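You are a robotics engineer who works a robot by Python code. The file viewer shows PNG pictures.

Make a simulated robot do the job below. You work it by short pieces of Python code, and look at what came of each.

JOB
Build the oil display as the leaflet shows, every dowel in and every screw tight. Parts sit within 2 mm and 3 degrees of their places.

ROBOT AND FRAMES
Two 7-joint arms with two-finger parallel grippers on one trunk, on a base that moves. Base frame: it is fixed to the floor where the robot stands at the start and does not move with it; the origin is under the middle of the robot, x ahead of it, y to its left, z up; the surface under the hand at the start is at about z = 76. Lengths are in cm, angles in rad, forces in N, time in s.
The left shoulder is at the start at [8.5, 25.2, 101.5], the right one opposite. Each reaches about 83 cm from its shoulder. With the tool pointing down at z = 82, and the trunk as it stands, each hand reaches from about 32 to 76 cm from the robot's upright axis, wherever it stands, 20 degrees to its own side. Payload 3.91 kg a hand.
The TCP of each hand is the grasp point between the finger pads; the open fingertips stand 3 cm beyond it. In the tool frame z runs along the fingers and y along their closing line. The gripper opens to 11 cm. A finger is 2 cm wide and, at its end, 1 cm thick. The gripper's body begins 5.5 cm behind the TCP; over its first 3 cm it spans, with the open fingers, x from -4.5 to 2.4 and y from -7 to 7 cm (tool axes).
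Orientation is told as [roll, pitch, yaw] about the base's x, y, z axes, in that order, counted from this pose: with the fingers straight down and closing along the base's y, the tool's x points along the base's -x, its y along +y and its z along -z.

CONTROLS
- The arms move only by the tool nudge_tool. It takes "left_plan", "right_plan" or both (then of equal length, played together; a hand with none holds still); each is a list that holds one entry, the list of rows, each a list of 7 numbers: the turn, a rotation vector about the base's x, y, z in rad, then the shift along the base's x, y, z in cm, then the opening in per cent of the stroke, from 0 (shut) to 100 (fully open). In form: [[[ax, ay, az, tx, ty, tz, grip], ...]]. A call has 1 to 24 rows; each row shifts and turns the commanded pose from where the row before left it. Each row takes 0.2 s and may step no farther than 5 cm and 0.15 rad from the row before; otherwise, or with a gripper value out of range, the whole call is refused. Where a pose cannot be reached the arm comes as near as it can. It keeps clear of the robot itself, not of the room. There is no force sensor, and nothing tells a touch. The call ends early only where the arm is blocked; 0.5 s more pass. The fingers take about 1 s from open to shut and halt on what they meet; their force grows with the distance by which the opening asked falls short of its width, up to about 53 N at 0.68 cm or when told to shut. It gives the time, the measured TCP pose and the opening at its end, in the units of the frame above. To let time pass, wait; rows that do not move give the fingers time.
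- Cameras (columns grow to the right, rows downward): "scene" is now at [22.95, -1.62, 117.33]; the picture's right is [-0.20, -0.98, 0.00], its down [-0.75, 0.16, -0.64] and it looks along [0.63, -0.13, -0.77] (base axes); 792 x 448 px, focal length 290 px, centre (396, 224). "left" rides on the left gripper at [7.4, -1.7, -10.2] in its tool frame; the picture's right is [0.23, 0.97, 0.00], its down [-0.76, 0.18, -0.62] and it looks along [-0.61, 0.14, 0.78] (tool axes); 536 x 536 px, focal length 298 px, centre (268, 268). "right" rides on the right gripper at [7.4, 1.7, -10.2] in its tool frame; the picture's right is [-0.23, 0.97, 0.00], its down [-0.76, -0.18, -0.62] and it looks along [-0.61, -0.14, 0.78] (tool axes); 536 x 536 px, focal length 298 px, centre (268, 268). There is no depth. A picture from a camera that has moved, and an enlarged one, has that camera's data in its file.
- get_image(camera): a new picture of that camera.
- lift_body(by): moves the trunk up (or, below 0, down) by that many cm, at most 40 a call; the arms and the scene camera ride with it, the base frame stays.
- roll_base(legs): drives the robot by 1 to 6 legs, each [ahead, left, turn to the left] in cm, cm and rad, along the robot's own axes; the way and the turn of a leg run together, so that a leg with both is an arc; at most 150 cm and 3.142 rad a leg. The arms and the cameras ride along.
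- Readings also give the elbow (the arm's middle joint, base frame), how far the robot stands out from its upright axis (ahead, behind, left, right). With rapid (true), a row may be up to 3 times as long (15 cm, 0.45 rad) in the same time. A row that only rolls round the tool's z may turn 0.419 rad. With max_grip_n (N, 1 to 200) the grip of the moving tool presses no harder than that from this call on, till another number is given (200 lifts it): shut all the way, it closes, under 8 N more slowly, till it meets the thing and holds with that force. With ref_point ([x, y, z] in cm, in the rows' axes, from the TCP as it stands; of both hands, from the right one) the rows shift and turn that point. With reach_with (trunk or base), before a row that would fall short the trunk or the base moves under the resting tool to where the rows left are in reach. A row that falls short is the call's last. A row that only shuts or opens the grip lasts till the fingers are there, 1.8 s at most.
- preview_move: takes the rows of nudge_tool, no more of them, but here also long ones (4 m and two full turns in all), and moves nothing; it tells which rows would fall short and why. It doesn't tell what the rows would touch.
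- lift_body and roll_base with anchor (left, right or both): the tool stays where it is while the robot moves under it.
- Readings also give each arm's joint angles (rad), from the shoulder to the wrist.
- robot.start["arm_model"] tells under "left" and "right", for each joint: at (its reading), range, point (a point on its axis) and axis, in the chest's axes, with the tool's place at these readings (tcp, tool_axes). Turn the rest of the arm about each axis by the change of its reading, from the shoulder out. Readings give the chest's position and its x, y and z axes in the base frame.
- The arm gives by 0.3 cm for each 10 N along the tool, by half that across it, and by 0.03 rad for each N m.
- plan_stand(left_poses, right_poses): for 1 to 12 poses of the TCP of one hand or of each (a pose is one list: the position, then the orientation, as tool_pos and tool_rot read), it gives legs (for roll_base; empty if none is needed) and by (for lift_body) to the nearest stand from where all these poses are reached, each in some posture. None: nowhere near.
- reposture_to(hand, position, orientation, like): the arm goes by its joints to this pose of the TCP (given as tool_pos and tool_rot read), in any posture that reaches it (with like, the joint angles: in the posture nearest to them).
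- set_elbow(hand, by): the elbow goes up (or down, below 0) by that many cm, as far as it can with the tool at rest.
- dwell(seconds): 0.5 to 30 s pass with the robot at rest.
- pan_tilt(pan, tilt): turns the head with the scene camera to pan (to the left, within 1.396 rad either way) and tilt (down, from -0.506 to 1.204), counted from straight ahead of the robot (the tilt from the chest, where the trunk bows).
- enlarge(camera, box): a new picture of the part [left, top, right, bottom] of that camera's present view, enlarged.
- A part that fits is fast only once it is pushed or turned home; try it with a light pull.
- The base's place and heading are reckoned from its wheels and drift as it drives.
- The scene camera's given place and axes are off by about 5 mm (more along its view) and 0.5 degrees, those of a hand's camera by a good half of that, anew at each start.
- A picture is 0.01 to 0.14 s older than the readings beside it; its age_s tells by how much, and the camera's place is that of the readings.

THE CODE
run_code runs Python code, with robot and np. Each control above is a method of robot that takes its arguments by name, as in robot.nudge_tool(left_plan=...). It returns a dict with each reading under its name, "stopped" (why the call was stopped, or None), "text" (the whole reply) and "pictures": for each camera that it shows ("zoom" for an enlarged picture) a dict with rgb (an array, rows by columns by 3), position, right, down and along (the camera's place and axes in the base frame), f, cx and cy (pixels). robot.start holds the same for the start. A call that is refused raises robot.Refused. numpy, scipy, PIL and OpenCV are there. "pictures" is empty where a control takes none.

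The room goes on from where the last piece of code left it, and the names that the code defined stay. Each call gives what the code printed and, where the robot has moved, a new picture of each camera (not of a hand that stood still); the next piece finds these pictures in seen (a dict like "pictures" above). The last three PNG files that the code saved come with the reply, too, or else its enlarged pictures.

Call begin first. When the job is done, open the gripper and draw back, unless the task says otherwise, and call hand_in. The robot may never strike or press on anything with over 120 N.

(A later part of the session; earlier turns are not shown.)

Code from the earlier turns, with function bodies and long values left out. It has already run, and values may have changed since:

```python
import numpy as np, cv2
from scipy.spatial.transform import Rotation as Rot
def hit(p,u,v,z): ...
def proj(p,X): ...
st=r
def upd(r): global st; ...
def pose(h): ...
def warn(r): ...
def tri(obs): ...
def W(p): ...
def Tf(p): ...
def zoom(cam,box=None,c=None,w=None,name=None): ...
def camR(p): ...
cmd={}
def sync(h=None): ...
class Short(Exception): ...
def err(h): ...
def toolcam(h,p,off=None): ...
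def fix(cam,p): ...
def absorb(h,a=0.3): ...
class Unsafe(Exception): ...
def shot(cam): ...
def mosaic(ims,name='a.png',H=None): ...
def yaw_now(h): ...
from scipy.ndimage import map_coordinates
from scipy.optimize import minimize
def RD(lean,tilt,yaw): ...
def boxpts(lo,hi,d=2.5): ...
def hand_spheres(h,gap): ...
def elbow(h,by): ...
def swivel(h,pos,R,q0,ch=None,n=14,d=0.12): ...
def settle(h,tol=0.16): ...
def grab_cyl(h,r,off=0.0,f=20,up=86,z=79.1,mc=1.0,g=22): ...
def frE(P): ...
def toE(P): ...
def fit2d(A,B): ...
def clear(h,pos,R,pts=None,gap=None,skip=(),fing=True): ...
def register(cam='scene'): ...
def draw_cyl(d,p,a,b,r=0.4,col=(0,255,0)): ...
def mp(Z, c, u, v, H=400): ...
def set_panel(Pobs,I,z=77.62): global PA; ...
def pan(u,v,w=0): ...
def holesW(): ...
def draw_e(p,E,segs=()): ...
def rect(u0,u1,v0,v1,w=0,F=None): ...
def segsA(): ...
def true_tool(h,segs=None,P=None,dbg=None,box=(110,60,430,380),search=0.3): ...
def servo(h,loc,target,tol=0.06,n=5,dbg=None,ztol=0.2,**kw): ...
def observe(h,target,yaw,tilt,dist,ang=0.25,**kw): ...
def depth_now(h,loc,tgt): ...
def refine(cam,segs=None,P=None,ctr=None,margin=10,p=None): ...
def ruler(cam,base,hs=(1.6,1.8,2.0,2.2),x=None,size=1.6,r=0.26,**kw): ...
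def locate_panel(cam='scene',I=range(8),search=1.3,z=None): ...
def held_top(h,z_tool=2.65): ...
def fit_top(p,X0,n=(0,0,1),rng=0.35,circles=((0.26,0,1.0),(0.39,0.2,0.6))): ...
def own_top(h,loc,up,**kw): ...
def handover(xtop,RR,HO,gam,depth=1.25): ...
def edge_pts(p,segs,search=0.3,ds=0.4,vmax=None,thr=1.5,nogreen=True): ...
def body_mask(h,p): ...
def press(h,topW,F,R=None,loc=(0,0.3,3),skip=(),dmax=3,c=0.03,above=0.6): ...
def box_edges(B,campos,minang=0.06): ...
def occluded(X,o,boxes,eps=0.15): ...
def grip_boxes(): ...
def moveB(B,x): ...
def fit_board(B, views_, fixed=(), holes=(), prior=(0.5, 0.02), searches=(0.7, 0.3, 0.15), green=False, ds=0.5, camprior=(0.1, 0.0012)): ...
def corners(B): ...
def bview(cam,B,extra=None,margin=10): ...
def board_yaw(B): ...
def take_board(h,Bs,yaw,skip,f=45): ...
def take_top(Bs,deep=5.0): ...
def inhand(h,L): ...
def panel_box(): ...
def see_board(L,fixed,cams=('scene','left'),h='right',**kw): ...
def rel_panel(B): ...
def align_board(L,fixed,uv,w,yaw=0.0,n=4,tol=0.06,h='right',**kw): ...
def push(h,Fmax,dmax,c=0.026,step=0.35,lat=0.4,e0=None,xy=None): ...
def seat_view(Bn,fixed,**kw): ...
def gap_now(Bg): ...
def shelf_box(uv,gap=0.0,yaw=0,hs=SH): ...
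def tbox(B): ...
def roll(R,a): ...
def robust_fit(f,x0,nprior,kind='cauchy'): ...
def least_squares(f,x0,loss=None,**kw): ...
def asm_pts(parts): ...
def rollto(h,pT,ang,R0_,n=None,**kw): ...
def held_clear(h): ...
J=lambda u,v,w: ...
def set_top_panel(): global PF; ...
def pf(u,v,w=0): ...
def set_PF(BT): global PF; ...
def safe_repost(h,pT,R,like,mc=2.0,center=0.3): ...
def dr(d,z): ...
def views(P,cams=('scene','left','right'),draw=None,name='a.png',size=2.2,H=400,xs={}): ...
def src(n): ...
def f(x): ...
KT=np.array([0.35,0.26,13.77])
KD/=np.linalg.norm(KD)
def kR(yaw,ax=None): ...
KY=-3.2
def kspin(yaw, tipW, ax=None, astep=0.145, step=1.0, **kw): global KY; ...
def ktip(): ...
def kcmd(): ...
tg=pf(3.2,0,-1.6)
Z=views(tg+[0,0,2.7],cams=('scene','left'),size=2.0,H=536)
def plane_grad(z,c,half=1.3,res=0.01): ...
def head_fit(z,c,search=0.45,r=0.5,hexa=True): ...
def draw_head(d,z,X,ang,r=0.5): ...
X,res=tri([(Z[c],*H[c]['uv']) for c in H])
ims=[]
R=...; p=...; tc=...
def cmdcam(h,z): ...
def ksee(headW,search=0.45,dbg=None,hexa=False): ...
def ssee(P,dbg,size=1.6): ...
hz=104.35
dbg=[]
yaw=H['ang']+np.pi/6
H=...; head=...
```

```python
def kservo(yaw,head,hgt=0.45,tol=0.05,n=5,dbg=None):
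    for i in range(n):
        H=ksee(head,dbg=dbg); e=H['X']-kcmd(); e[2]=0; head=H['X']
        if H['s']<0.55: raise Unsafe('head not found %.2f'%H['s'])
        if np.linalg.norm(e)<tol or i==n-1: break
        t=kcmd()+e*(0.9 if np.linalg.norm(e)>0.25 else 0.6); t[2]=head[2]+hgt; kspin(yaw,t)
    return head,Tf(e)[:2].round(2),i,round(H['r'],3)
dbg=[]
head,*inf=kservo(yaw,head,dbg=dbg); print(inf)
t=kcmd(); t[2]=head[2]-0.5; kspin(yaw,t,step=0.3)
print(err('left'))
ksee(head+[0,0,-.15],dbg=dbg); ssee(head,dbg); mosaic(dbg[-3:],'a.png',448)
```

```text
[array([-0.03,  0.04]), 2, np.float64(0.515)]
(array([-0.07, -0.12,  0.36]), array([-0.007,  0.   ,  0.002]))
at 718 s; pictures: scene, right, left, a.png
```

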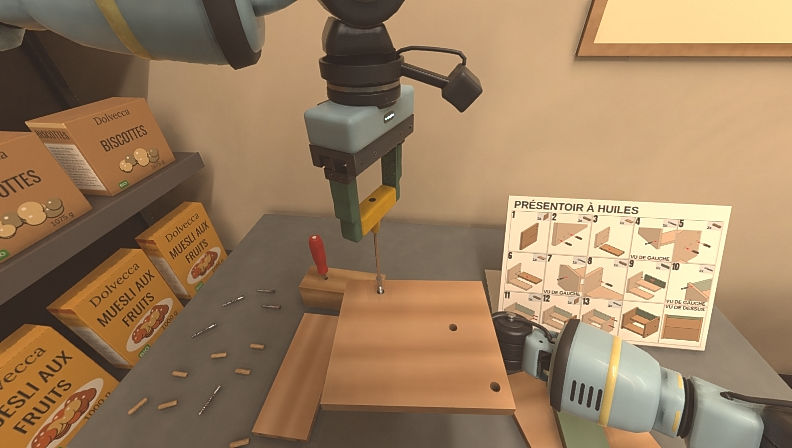

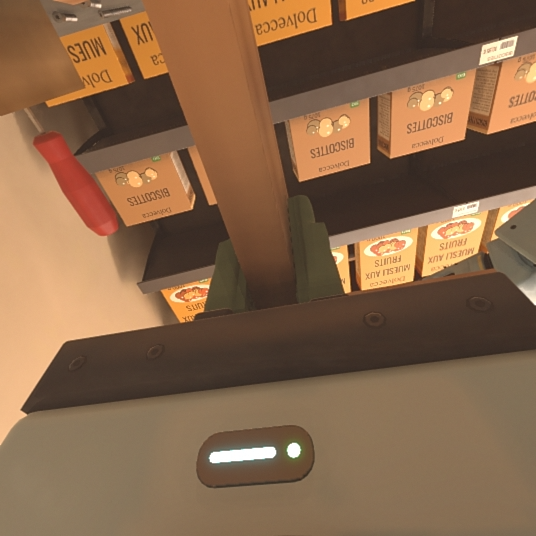

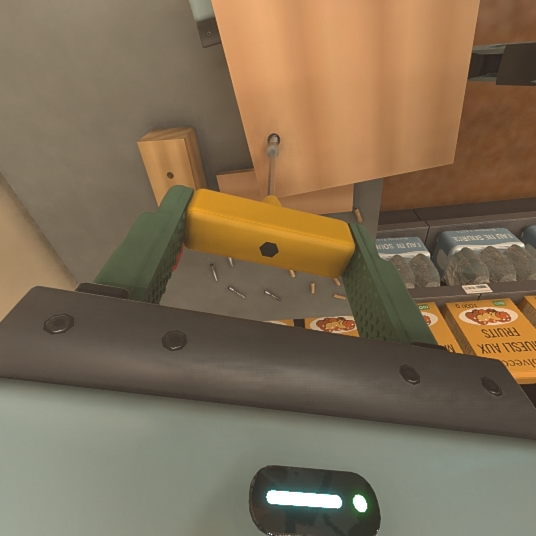

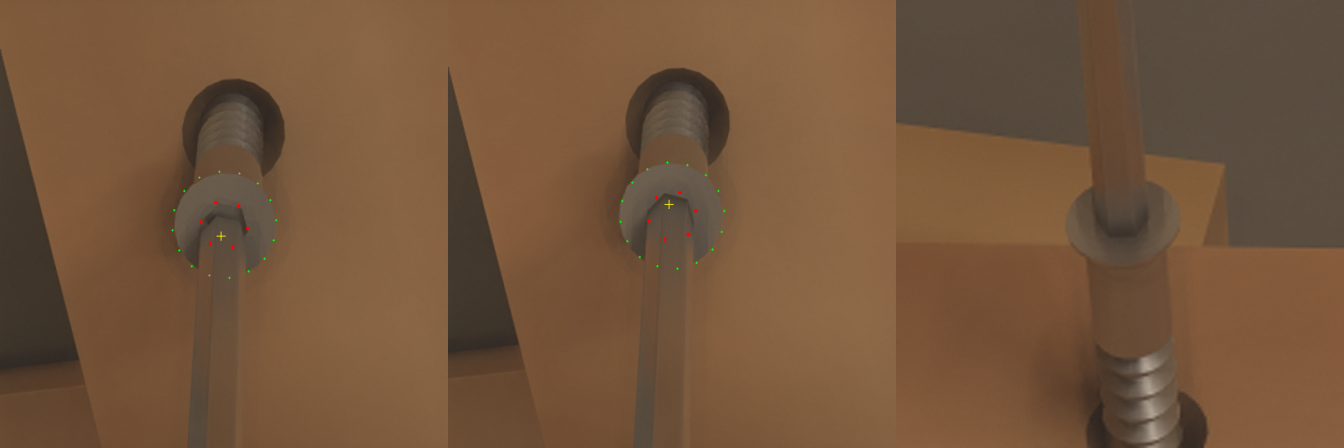

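```python
dbg=[]
t=kcmd(); t[2]=head[2]-0.8; kspin(yaw,t); print(err('left'))
ssee(head+[0,0,-1],dbg,size=2.5)
ye=-3.6
kspin(ye,t+[0,0,-0.3*(yaw-ye)/6.283])
print(err('left'),np.round(st['left_joint angles'],2),err('right'))
ssee(head+[0,0,-1],dbg,size=2.5); ksee(head+[0,0,-.3],dbg=dbg); mosaic(dbg[-3:],'a.png',448)
```

```text
(array([-0.08, -0.13,  0.65]), array([-0.007, -0.002,  0.004]))
(array([-0.11,  0.07,  0.65]), array([-0.011, -0.007,  0.01 ])) [ 2.42  0.41 -1.51  1.63  1.98 -1.78 -2.32] (array([0.02, 0.22, 0.14]), array([ 0.004,  0.002, -0.009]))
at 727 s; pictures: scene, right, left, a.png
```

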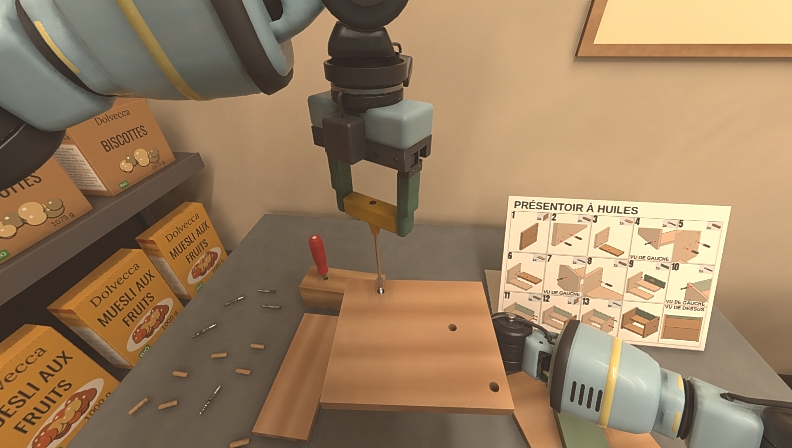

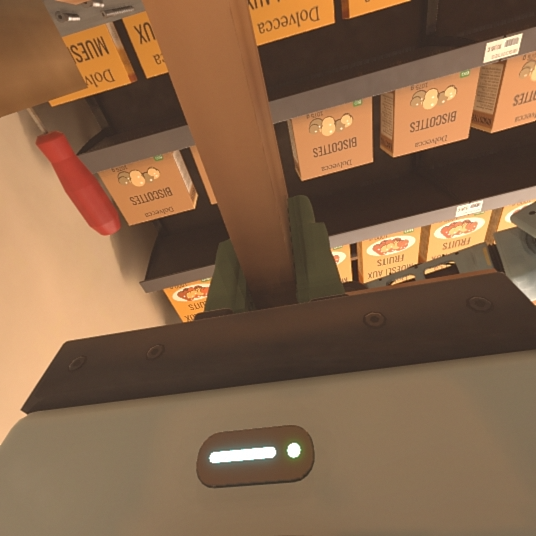

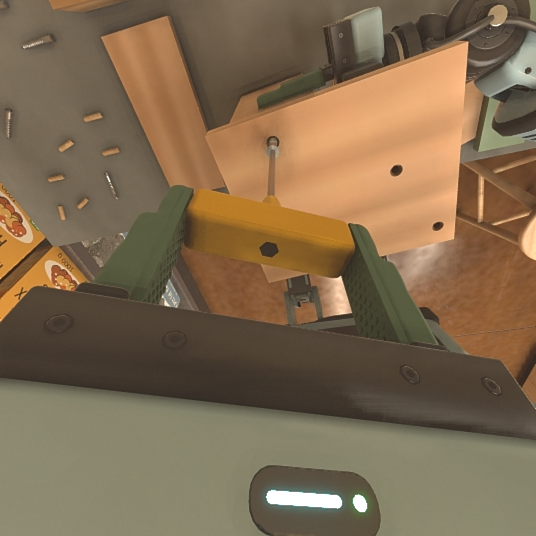

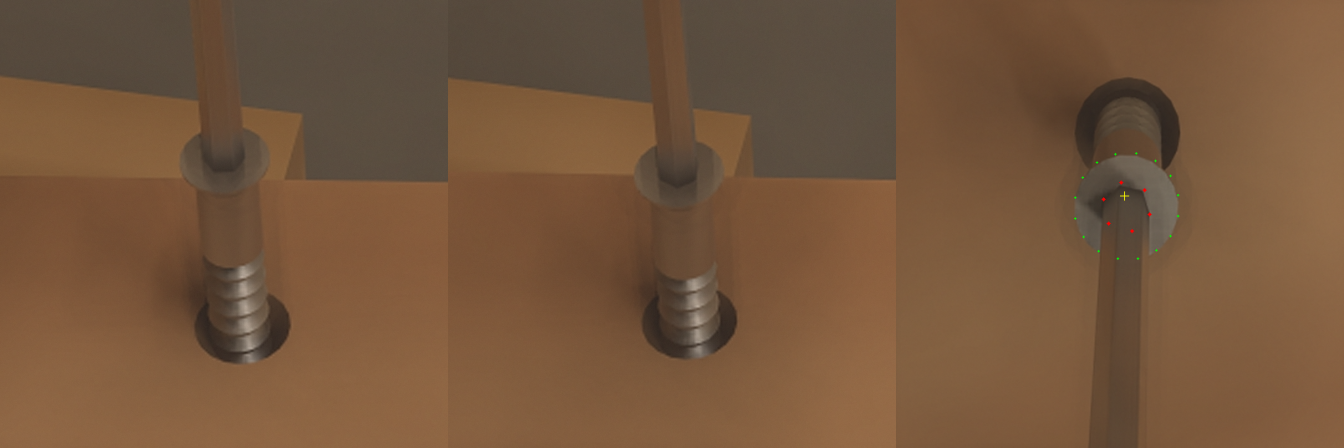

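```python
def sheight(headW,dbg=None,size=2.2):
    # head height from the head camera: ray against the vertical through the reference point SREF
    d=[]; z=ssee(headW,d,size); H=head_fit(z,headW,search=0.45,hexa=False)
    v=H['X']-z['position']; u=v[:2]/np.linalg.norm(v[:2]); s=((headW-z['position'])[:2]@u)/np.linalg.norm(v[:2])
    if dbg is not None: dbg.append(d[0])
    return float(z['position'][2]+v[2]*s),round(H['s'],2)
S=dict(head=head+[0,0,-0.25],y0=-3.6+5.236,ye=-3.6,n=1,axis=head.copy())
def k_out():
    t=kcmd(); kspin(KY+0.04,t+[0,0,0.3]); t=kcmd(); t[2]=S['head'][2]+0.7; kspin(KY,t,step=0.5)
def k_in(yaw,dbg,push_=0.75):
    kspin(yaw,S['head']+[0,0,0.5]); hd,*inf=kservo(yaw,S['head'],hgt=0.4,dbg=dbg); S['head']=hd
    t=kcmd(); t[2]=hd[2]-0.4; kspin(yaw,t,step=0.3); t[2]=hd[2]-push_; kspin(yaw,t)
    return inf
def cycle(dbg,stroke=5.236):
    y0=KY+stroke-0.02
    k_out(); d=[]; inf=k_in(y0,d); e0=err('left'); ssee(S['head'],d,1.5)
    kspin(y0-stroke+0.02,kcmd()+[0,0,-0.3*stroke/6.283]); e1=err('left'); S['head']=S['head']+[0,0,-0.3*stroke/6.283]; S['n']+=1
    hz_=sheight(np.r_[S['axis'][:2],S['head'][2]],d)
    print(S['n'],'servo',inf,'dz',e0[0][2],e1[0][2],'lag',e0[1][2],e1[1][2],'head z',round(S['head'][2],2),'seen',round(hz_[0],2),hz_[1],'q',np.round(st['left_joint angles'],2)[[0,5,6]],'vise',err('right')[1][2])
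    dbg+=d[-3:]; return hz_[0]
print(sheight(np.r_[S['axis'][:2],S['head'][2]]),S['head'][2])
dbg=[]
for i in range(2): cycle(dbg)
mosaic(dbg,'a.png',300)
```

```text
(104.21337608625323, 0.9) 104.1
2 servo [array([-0.02, -0.03]), 3, np.float64(0.517)] dz 0.86 0.86 lag 0.006 0.009 head z 103.85 seen 104.05 0.9 q [ 2.39 -1.81 -2.3 ] vise -0.008
3 servo [array([-0.07,  0.22]), 4, np.float64(0.526)] dz 0.79 0.78 lag 0.002 0.019 head z 103.6 seen 103.74 0.91 q [ 2.39 -1.77 -2.29] vise -0.005
at 769 s; pictures: scene, right, left, a.png
```

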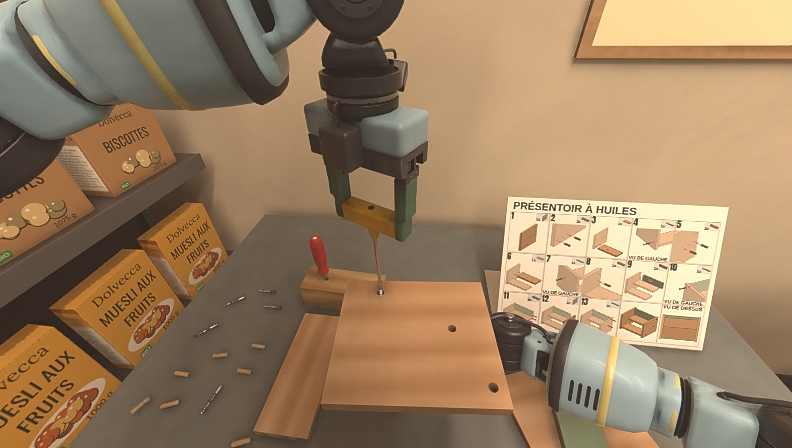

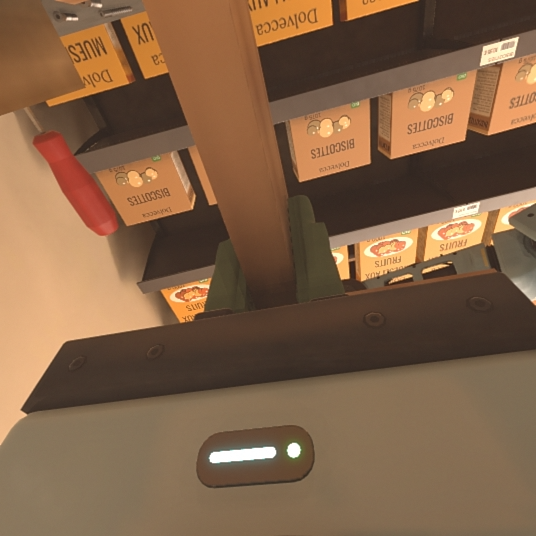

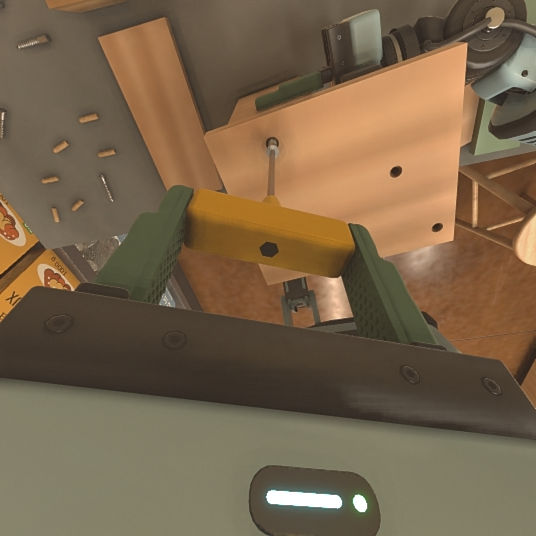

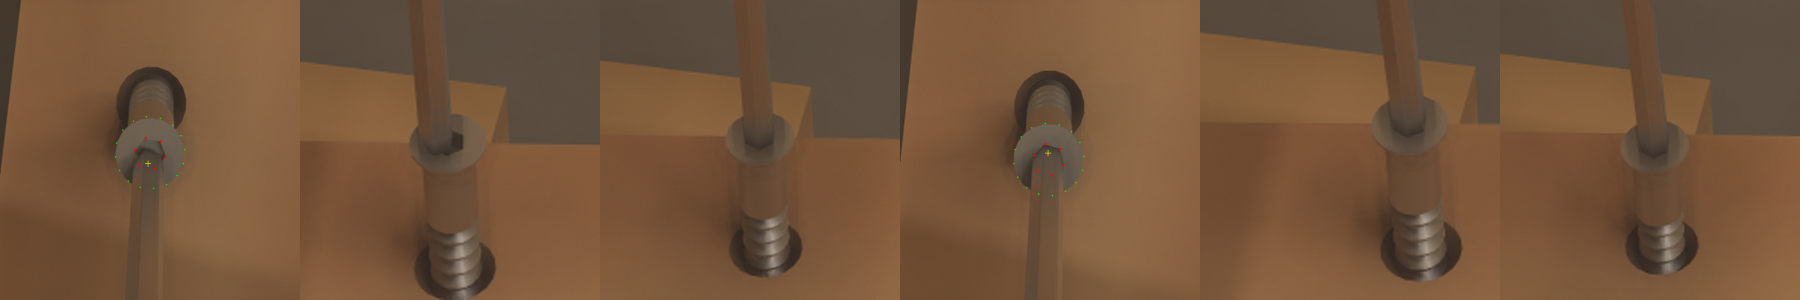

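```python
def kcheck(dbg=None):
    # offsets of the head from the key's axis: if seated, and if the tip stands on the head
    t=kcmd(); pl=shot('left'); q=cmdcam('left',pl); z=cmdcam('left',zoom('left',c=proj(q,t),w=56))
    H=head_fit(z,t+[0,0,0.3],search=0.4,hexa=False); R=cmd['left'][1]
    es=R.T@(H['X']-t); es=es[:2]-es[2]*KD[:2]-KB
    et=R.T@(hit(z,*H['uv'],t[2]+0.04)-t); et=et[:2]-KB
    if dbg is not None:
        d=z['rgb'].copy(); draw_head(d,z,H['X'],H['ang'],H['r']); dbg.append(d)
    return es,et,H
KB=np.zeros(2); es,et,H=kcheck(); print(es,et,H['r'],H['s']); KB=es.copy()
def k_in(yaw,dbg,push_=0.8):
    kspin(yaw,S['head']+[0,0,0.6]); hd,*inf=kservo(yaw,S['head'],hgt=0.55,n=2,tol=0.07); S['head']=hd; log=[]
    t=kcmd(); t[:2]=t[:2]+0.6*(hd-t)[:2]
    for k in range(4):
        t[2]=hd[2]-0.4; kspin(yaw,t,step=0.4); es,et,H=kcheck(dbg); log.append((round(float(np.linalg.norm(es)),2),round(float(np.linalg.norm(et)),2)))
        if np.linalg.norm(es)<0.05 or np.linalg.norm(et)<0.035 or k==3: break
        t[2]=hd[2]+0.25; kspin(yaw,t); t=t+cmd['left'][1]@np.r_[et*0.8,0]; kspin(yaw,t)
    t[2]=hd[2]-push_; kspin(yaw,t); S['head'][:2]=t[:2]
    return log
def cycle(dbg,stroke=5.236,turn=None):
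    y0=KY+stroke-0.01; k_out(); d=[]; inf=k_in(y0,d); e0=err('left'); z0=ktip()[2]
    turn=stroke-0.01 if turn is None else turn
    kspin(y0-turn,kcmd()+[0,0,-0.3*turn/6.283]); e1=err('left'); S['n']+=1; z1=ktip()[2]
    zp=S['head'][2]-0.3*turn/6.283; hz_=sheight(np.r_[S['axis'][:2],zp],d); es,et,H=kcheck()
    S['head'][2]=(zp+(z1+0.25)+(hz_[0] if hz_[1]>0.6 and abs(hz_[0]-zp)<0.45 else zp))/3
    print(S['n'],'in',inf,'tip z %.2f>%.2f'%(z0,z1),'lag',e0[1][2],e1[1][2],'head %.2f seen %.2f (%.2f)'%(S['head'][2],*hz_),'proud %.2f'%(S['head'][2]-tg[2]),'seat %.2f'%np.linalg.norm(es),'q',np.round(st['left_joint angles'],2)[[0,5,6]],'vise',err('right')[1][2])
    dbg+=d[-2:]; return S['head'][2]-tg[2]
S['head'][2]=103.82
dbg=[]
for i in range(3): cycle(dbg)
mosaic(dbg,'a.png',300)
```

```text
[-0.008 -0.001] [-0.092  0.015] 0.5105073450917595 0.8929956116633118
4 in [(0.27, 0.19), (0.36, 0.28), (0.37, 0.29), (0.38, 0.3)] tip z 103.90>103.67 lag 0.008 0.023 head 103.72 seen 103.69 (0.91) proud 2.00 seat 0.07 q [ 2.38 -1.79 -2.28] vise -0.006
5 in [(0.08, 0.03)] tip z 103.88>103.71 lag 0.002 0.021 head 103.66 seen 103.54 (0.90) proud 1.93 seat 0.22 q [ 2.37 -1.78 -2.28] vise -0.005
6 in [(0.2, 0.28), (0.2, 0.28), (0.13, 0.19), (0.09, 0.08)] tip z 103.86>103.60 lag -0.001 0.018 head 103.68 seen 103.79 (0.90) proud 1.96 seat 0.37 q [ 2.41 -1.75 -2.31] vise -0.009
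at 838 s; pictures: scene, right, left, a.png
```

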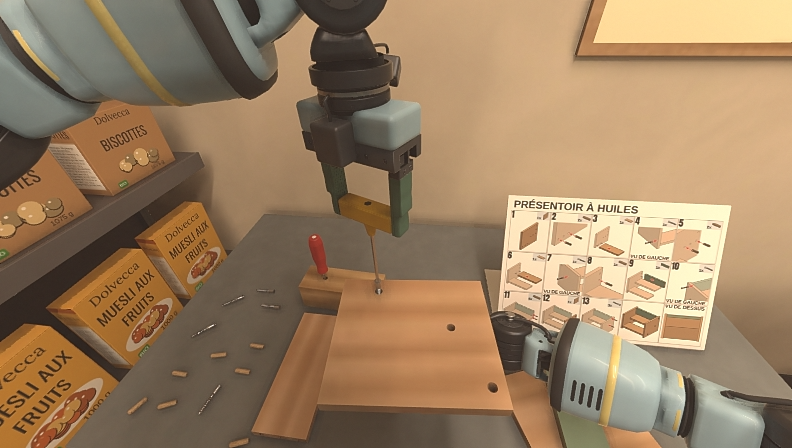

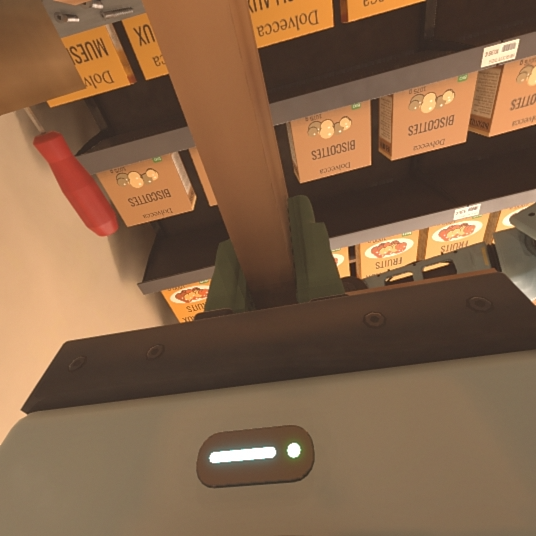

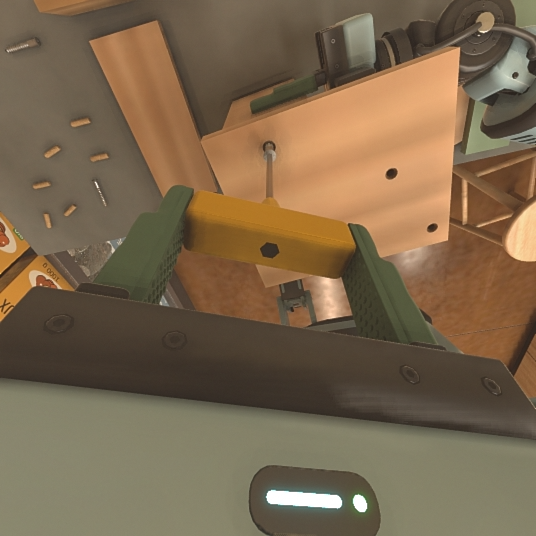

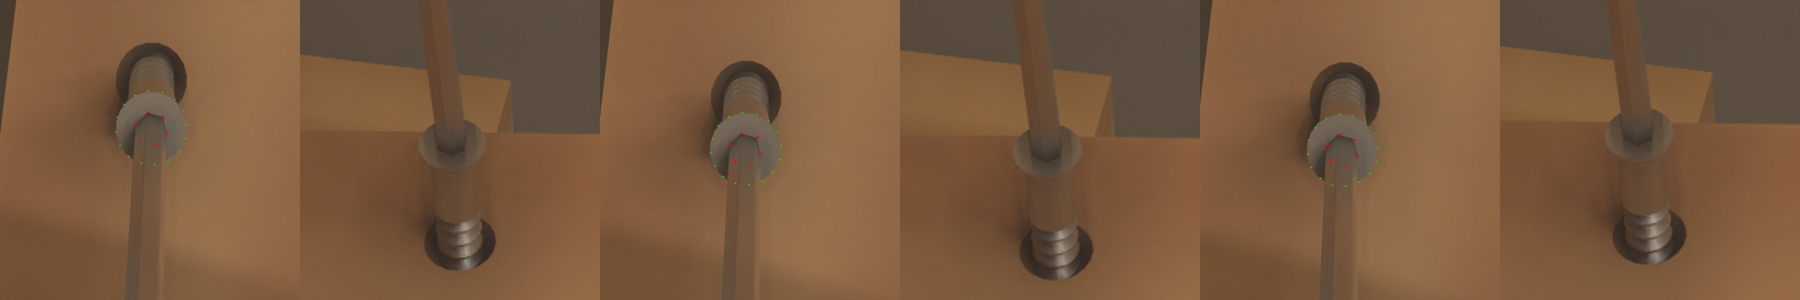

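```python
dbg=[]; print('start',err('left'),err('right'))
t=kcmd(); print(Tf(t),Tf(S['axis']))
kspin(KY+0.04,t+[0,0,0.5])
for dz in (0.0,0.4,0.8,1.2,1.8):
    t=kcmd(); t[2]=S['head'][2]+dz; kspin(KY,t,step=0.5); ssee(S['head'],dbg,1.8); print(dz,Tf(ktip()).round(2),err('left'),err('right')[0])
mosaic(dbg,'a.png',360)
```

```text
start (array([ 0.05, -0.31,  0.97]), array([-0.06 , -0.016,  0.018])) (array([-0.08,  0.18,  0.35]), array([-0.004, -0.006, -0.009]))
[ 53.833  10.822 102.607] [ 53.91   9.92 104.35]
0.0 [ 54.06   9.87 103.57] (array([ 0.03, -0.33, -0.13]), array([-0.045, -0.014,  0.01 ])) [-0.03  0.39  0.37]
0.4 [ 53.95  10.02 103.62] (array([-0.02, -0.22, -0.48]), array([-0.042, -0.01 ,  0.009])) [-0.02  0.44  0.39]
0.8 [ 53.86  10.02 103.77] (array([-0.1 , -0.26, -0.72]), array([-0.039, -0.009,  0.009])) [0.02 0.49 0.33]
1.2 [ 53.78  10.71 104.19] (array([-0.07, -0.13, -0.69]), array([ 0.001, -0.002,  0.006])) [0.06 0.04 0.33]
1.8 [ 53.73  10.79 104.7 ] (array([-0.11, -0.06, -0.78]), array([ 0.002, -0.001,  0.005])) [0.05 0.09 0.32]
at 842 s; pictures: scene, right, left, a.png
```

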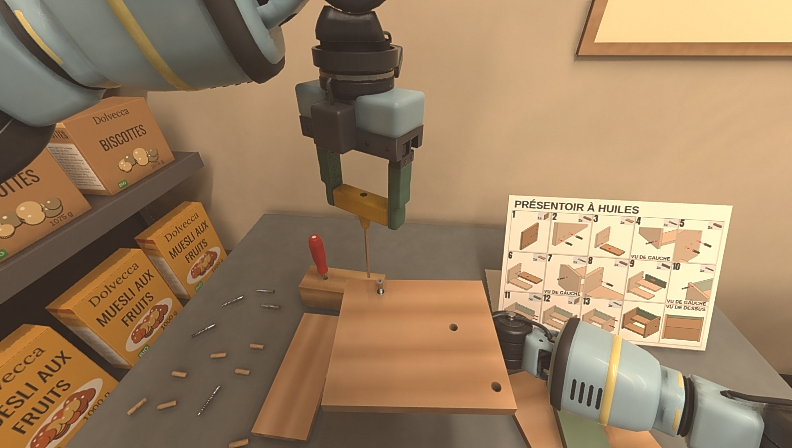

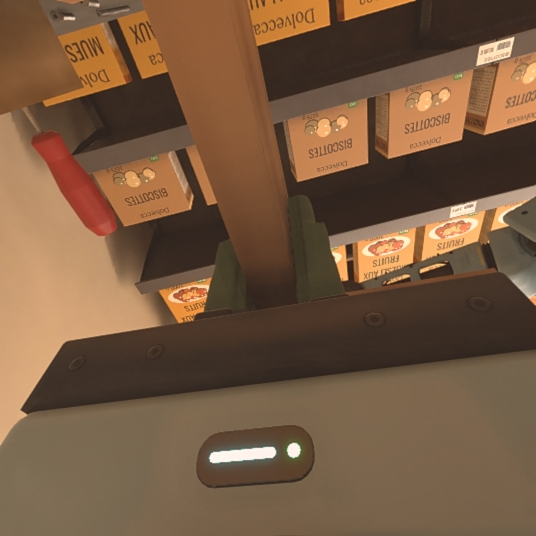

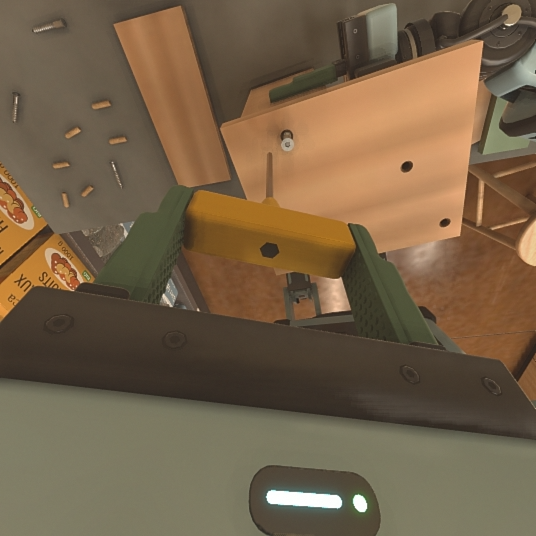

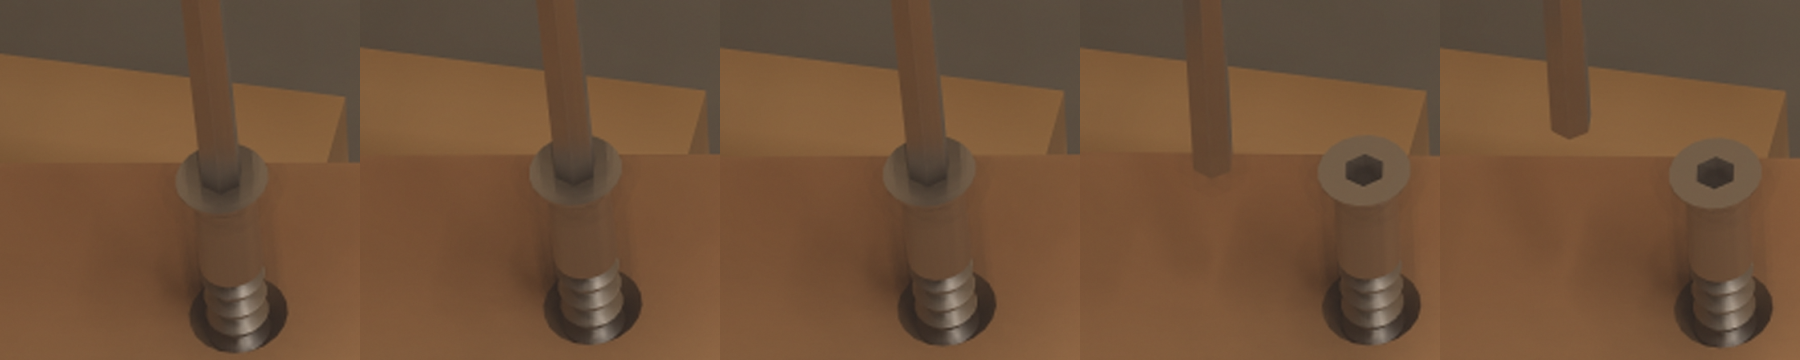

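```python
t=kcmd(); kspin(KY,t+[0,0,2.0])
z0=pose('left')[0][2]; c0=st['chest position'][2]
for i in range(4): upd(robot.nudge_tool(left_plan=[[[0,0,0,0,0,0.0049,0.0]]*24]))
z1=pose('left')[0][2]
for i in range(4): upd(robot.nudge_tool(left_plan=[[[0,0,0,0,0,0.0051,0.0]]*24]))
z2=pose('left')[0][2]; print('expected .47,.49; got',z1-z0,z2-z1,c0,st['chest position'][2])
sync('left')
KP=np.array([0.10,-0.02,1.5])
def tip_fit(dbg=None,search=0.5,T0=None):
    T0=KT if T0 is None else T0
    pl=shot('left'); tc=toolcam('left',pl); z=toolcam('left',zoom('left',c=proj(tc,T0+(KP-T0)*0.1),w=56))
    f=np.log(cv2.GaussianBlur(z['rgb'].astype(np.float32),(0,0),1.6)+8); f=np.dstack([f.mean(-1),1.5*(f[...,0]-f[...,2])]); GV,GU=np.gradient(f,axis=0),np.gradient(f,axis=1)
    an=np.radians([-90,-30,30,90]); C=np.c_[np.cos(an),np.sin(an),0*an]*0.231
    def pts(x):
        T=np.r_[x,T0[2]]; D=(KP-T)/np.linalg.norm(KP-T); A=[];B=[]
        for c in C:
            s=np.linspace(0.1,2.5,14)[:,None]; A.append(T+c+s*D); B.append(T+c+(s+.1)*D)
        for k in range(3):
            s=np.linspace(.15,.85,10)[:,None]; A.append(T+C[k]+s*(C[k+1]-C[k])); B.append(T+C[k]+(s+.1)*(C[k+1]-C[k]))
        a=proj(z,np.concatenate(A)); b=proj(z,np.concatenate(B)); d=b-a; d/=np.linalg.norm(d,axis=1)[:,None]; return a,np.c_[-d[:,1],d[:,0]]
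    def sc(x):
        a,N=pts(x); v=0
        for k in range(2): v=v+(map_coordinates(GU[...,k],[a[:,1]-.5,a[:,0]-.5],order=1)*N[:,0]+map_coordinates(GV[...,k],[a[:,1]-.5,a[:,0]-.5],order=1)*N[:,1])**2
        v=np.minimum(np.sqrt(v),0.025)/0.025; return -(v[:56].mean()+v[56:].mean())/2
    o=np.arange(-search,search+.001,.025); b=min([(sc(T0[:2]+[i,j]),i,j) for i in o for j in o]); x=T0[:2]+b[1:]
    s=minimize(sc,x,method='Nelder-Mead',options=dict(initial_simplex=x+np.array([[0,0],[.015,0],[0,.015]]),xatol=.002))
    if dbg is not None:
        d=z['rgb'].copy()
        for q in pts(s.x)[0][::2]: cv2.circle(d,(int(q[0]),int(q[1])),1,(0,255,0),-1)
        dbg.append(d)
    return np.r_[s.x,T0[2]],-s.fun
dbg=[]; print(tip_fit(dbg),KT); mosaic(dbg,'a.png',536)
```

```text
expected .47,.49; got -0.04999999999999716 0.8499999999999943 116.83 116.81
(array([-0.019,  0.106, 13.77 ]), np.float64(0.9242044997259019)) [ 0.35  0.26 13.77]
at 882 s; pictures: scene, right, left, a.png
```

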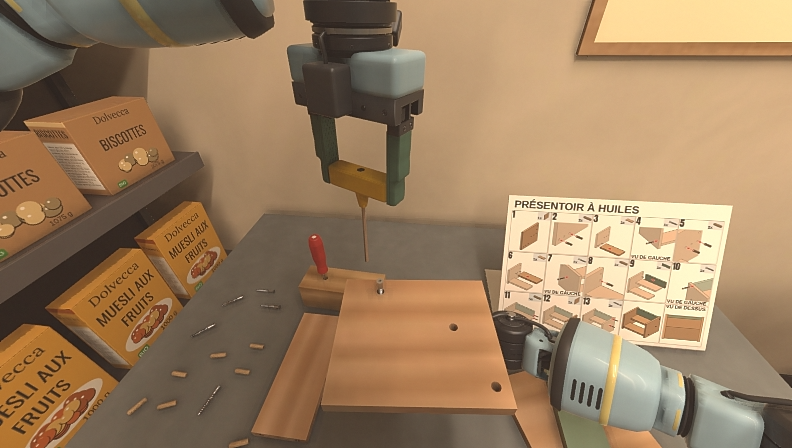

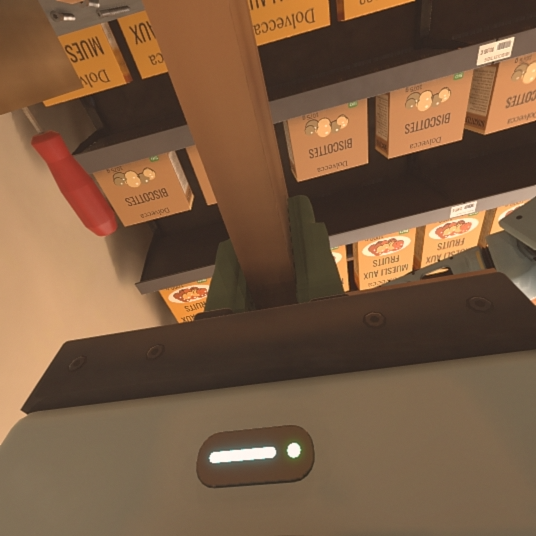

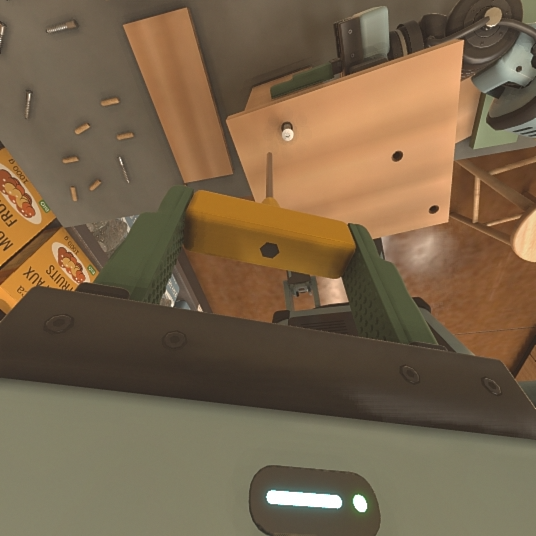

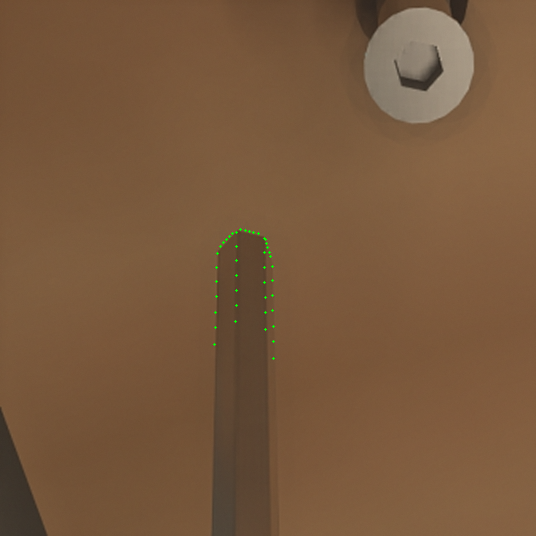

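```python
def play(h,rows,endpose,ok_short=False,**kw):
    p,R=cmd[h]; pi,Ri=p.copy(),R.copy(); out=[]
    for r in rows:
        pi=pi+np.array(r[3:6]); Ri=Rot.from_rotvec(r[:3]).as_matrix()@Ri
        dp=np.round(pi-p,2); rv=Rot.from_matrix(Ri@R.T).as_rotvec()
        if not kw.get('rapid') and 0.1485<np.linalg.norm(rv)<0.16: rv*=0.1485/np.linalg.norm(rv)
        rv=np.round(rv,3); p=p+dp; R=Rot.from_rotvec(rv).as_matrix()@R
        out.append([float(x) for x in list(rv)+list(dp)+[r[6]]])
    for i in range(0,len(out),24):
        r=upd(robot.nudge_tool(**{h+'_plan':[out[i:i+24]]},**kw)); warn(r)
        if r['stopped'] or 'out of reach' in r['text']:
            sync(h)
            if ok_short: return r
            raise Short(r['text'])
    cmd[h]=(p,R)
    return r
def set_tip(dbg=None,search=0.5):
    global KT,KD
    T,s=tip_fit(dbg,search)
    if s<0.6: print('weak tip fit',s,T); return
    KT=T; KD=(KT-KP)/np.linalg.norm(KT-KP)
set_tip(); print(KT,KD,err('left'),err('right'))
set_top_panel(); tg=pf(3.2,0,-1.6); print(Tf(tg))
kspin(KY,tg+W([1.2,0,3.4])); absorb('left',0.5)
Z=views(tg+[0,0,2.1],cams=('scene','left'),size=2.0,H=448)
H={c:head_fit(Z[c],tg+[0,0,2.1]) for c in('scene','left')}
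X,res=tri([(Z[c],*H[c]['uv']) for c in H]); print('head',Tf(X),res,[H[c]['ang'] for c in H],'key corner',(KY+np.pi/2)%(np.pi/3),err('left'))
```

```text
[-0.02   0.106 13.77 ] [-0.01  0.01  1.  ] (array([0., 0., 0.]), array([0., 0., 0.])) (array([0.13, 0.06, 0.26]), array([ 0.003, -0.005,  0.003]))
[ 53.856   9.754 101.802]
head [ 54.199   9.883 103.562] [[-3.4, -0.2], [3.8, -1.4]] [np.float64(0.0), np.float64(0.33714252358225716)] key corner 0.10519142918809132 (array([-0.04, -0.06,  0.08]), array([-0.004,  0.002, -0.001]))
at 883 s; pictures: scene, left, a.png
```

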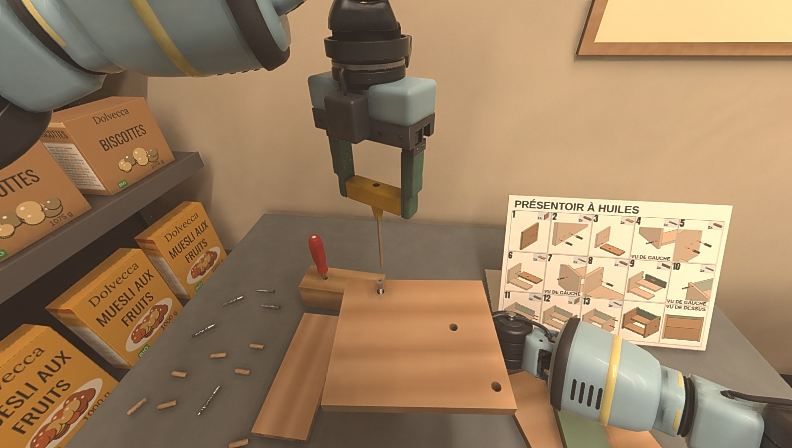

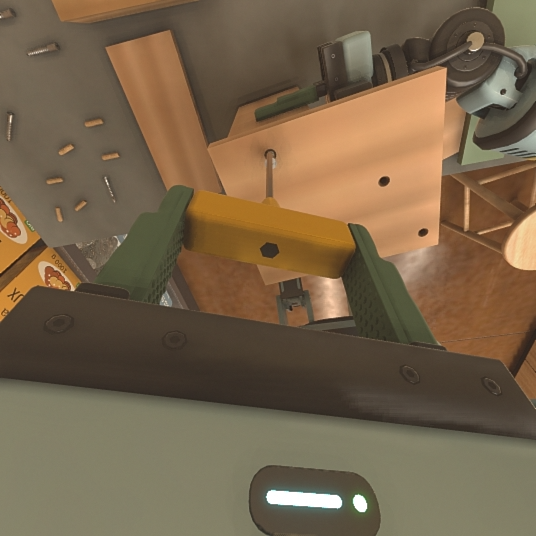

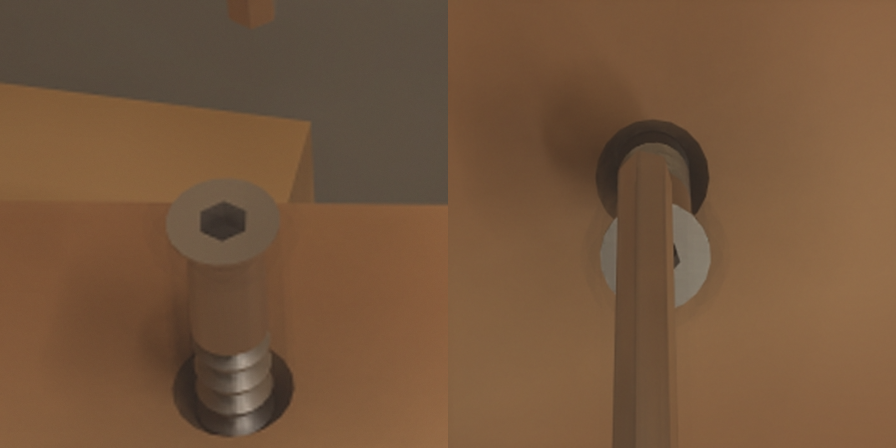

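```python
def k_out():
    t=kcmd(); kspin(KY+0.04,t+[0,0,0.4]); t=kcmd(); t[2]=S['head'][2]+0.8; kspin(KY,t,step=0.5)
    e=err('left')
    if abs(e[0][2])>0.3 or np.abs(e[1]).max()>0.02: raise Unsafe('not free '+str(e))
def k_in(yaw,dbg,push_=0.85):
    kspin(yaw,S['head']+[0,0,0.7]); absorb('left',0.15); set_tip(search=0.2)
    hd,*inf=kservo(yaw,S['head'],hgt=0.55,n=2,tol=0.06); S['head']=hd; log=[]
    t=kcmd(); t[:2]=t[:2]+0.6*(hd-t)[:2]
    for k in range(3):
        t[2]=hd[2]-0.45; kspin(yaw,t,step=0.4); es,et,H=kcheck(dbg); log.append((round(float(np.linalg.norm(es)),2),round(float(np.linalg.norm(et)),2)))
        if np.linalg.norm(es)<0.055 or np.linalg.norm(et)<0.035 or k==2: break
        t[2]=hd[2]+0.35; kspin(yaw,t); t=t+cmd['left'][1]@np.r_[et*0.8,0]; kspin(yaw,t)
    t[2]=hd[2]-push_; kspin(yaw,t); S['head'][:2]=t[:2]
    return log
def cycle(dbg,stroke=5.236,turn=None,y0=None):
    if y0 is None: y0=KY+stroke; k_out()
    d=[]; inf=k_in(y0,d); e0=err('left'); z0=ktip()[2]
    turn=stroke if turn is None else turn
    kspin(y0-turn,kcmd()+[0,0,-0.3*turn/6.283]); e1=err('left'); S['n']+=1; z1=ktip()[2]
    zp=S['head'][2]-0.3*turn/6.283; hz_=sheight(np.r_[S['axis'][:2],zp],d); es,et,H=kcheck()
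    S['head'][2]=(zp+(z1+0.25)+(hz_[0] if hz_[1]>0.6 and abs(hz_[0]-zp)<0.45 else zp))/3
    print(S['n'],'in',inf,'tip z %.2f>%.2f'%(z0,z1),'lag',e0[1][2],e1[1],'head %.2f seen %.2f (%.2f)'%(S['head'][2],*hz_),'proud %.2f'%(S['head'][2]-tg[2]),'seat %.2f'%np.linalg.norm(es),'q',np.round(st['left_joint angles'],2)[[0,5,6]],'vise',err('right')[1][2],KT[:2].round(2))
    dbg+=d[-2:]; return S['head'][2]-tg[2]
KB=np.zeros(2)
S['head']=np.r_[W([53.95,9.85,0])[:2],103.82]; S['axis']=np.r_[W([53.95,9.85,0])[:2],103.82]
dbg=[]
cycle(dbg,y0=0.08+np.pi/2)
for i in range(2): cycle(dbg)
mosaic(dbg,'a.png',300)
```

```text
7 in [(0.02, 0.06)] tip z 103.63>103.38 lag 0.007 [-0.    -0.009  0.011] head 103.60 seen 103.61 (0.90) proud 1.80 seat 0.03 q [ 2.38 -1.77 -2.27] vise -0.007 [-0.03  0.11]
8 in [(0.02, 0.07)] tip z 103.41>103.09 lag 0.008 [-0.002 -0.002  0.012] head 103.34 seen 103.33 (0.90) proud 1.54 seat 0.02 q [ 2.37 -1.79 -2.26] vise -0.012 [-0.03  0.11]
9 in [(0.04, 0.05)] tip z 103.06>102.77 lag 0.012 [ 0.    -0.003  0.013] head 103.09 seen 103.15 (0.91) proud 1.29 seat 0.02 q [ 2.38 -1.78 -2.27] vise -0.015 [-0.04  0.11]
at 939 s; pictures: scene, right, left, a.png
```

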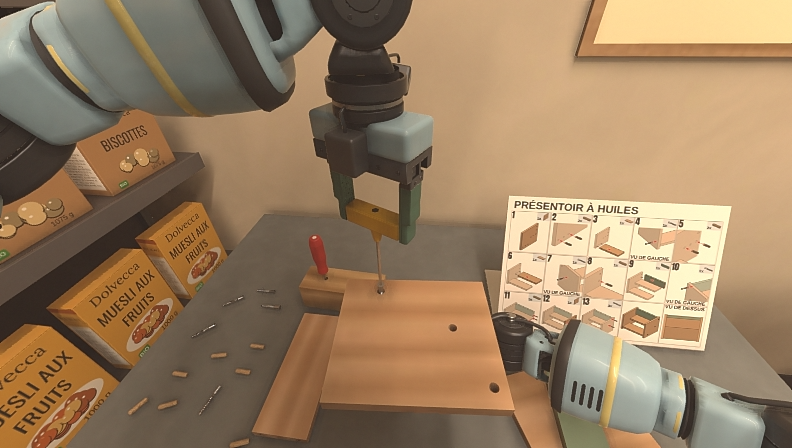

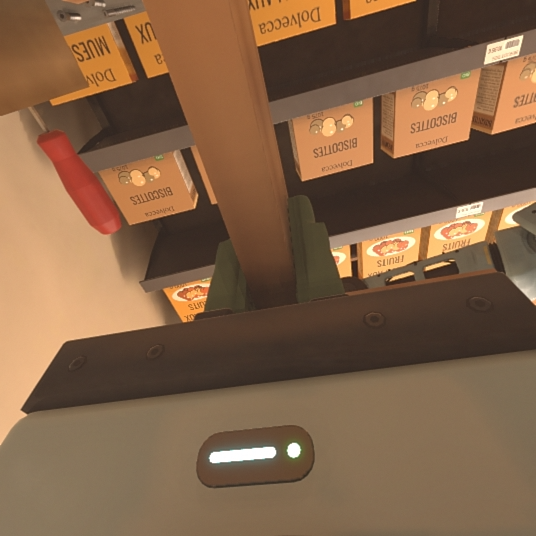

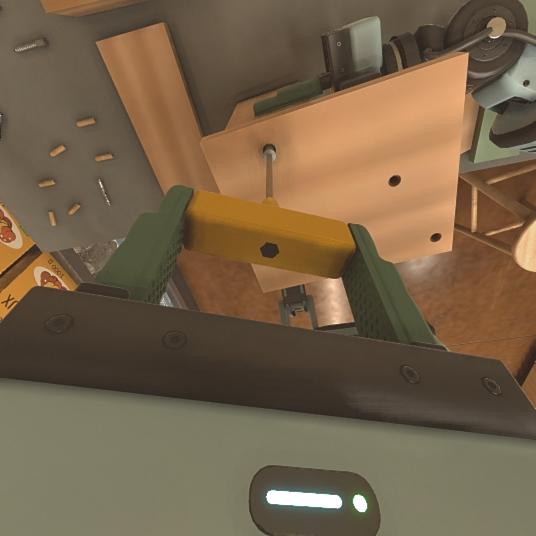

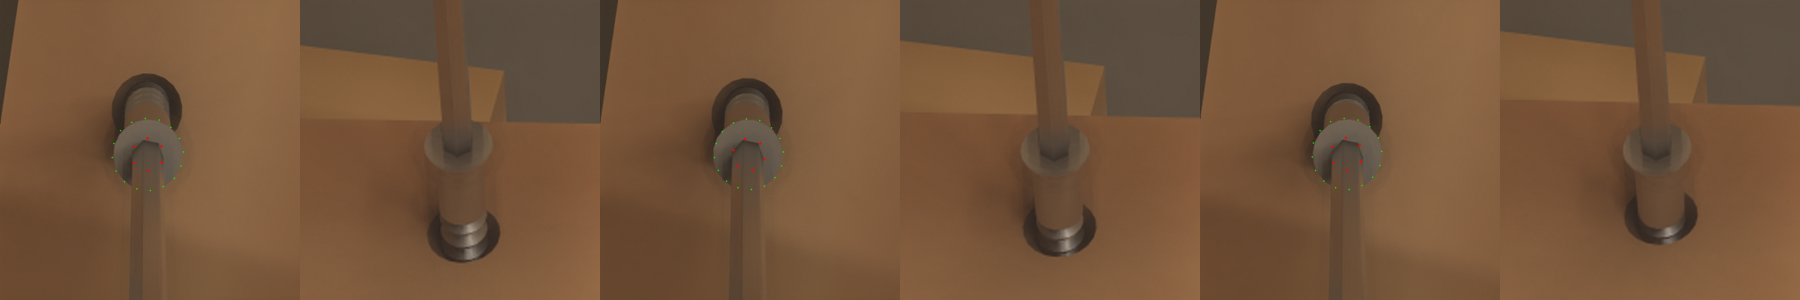

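```python
dbg=[]
for i in range(4):
    pr=cycle(dbg)
    if err('left')[1][2]>0.035 or pr<0.35: break
mosaic(dbg[-6:],'a.png',300)
```

```text
10 in [(0.03, 0.05)] tip z 102.79>102.55 lag 0.007 [-0.004 -0.003  0.016] head 102.82 seen 102.82 (0.91) proud 1.02 seat 0.03 q [ 2.37 -1.78 -2.26] vise -0.02 [-0.04  0.11]
11 in [(0.03, 0.06)] tip z 102.55>102.39 lag 0.016 [-0.006  0.001  0.019] head 102.58 seen 102.52 (0.90) proud 0.77 seat 0.01 q [ 2.38 -1.77 -2.26] vise -0.021 [-0.04  0.1 ]
12 in [(0.03, 0.06)] tip z 102.35>102.06 lag 0.011 [-0.002 -0.003  0.024] head 102.34 seen 102.38 (0.91) proud 0.54 seat 0.02 q [ 2.34 -1.79 -2.24] vise -0.02 [-0.04  0.1 ]
13 in [(0.03, 0.06)] tip z 102.09>101.81 lag 0.013 [-0.002 -0.003  0.026] head 102.11 seen 102.19 (0.91) proud 0.31 seat 0.00 q [ 2.36 -1.78 -2.24] vise -0.023 [-0.04  0.09]
at 1016 s; pictures: scene, right, left, a.png
```

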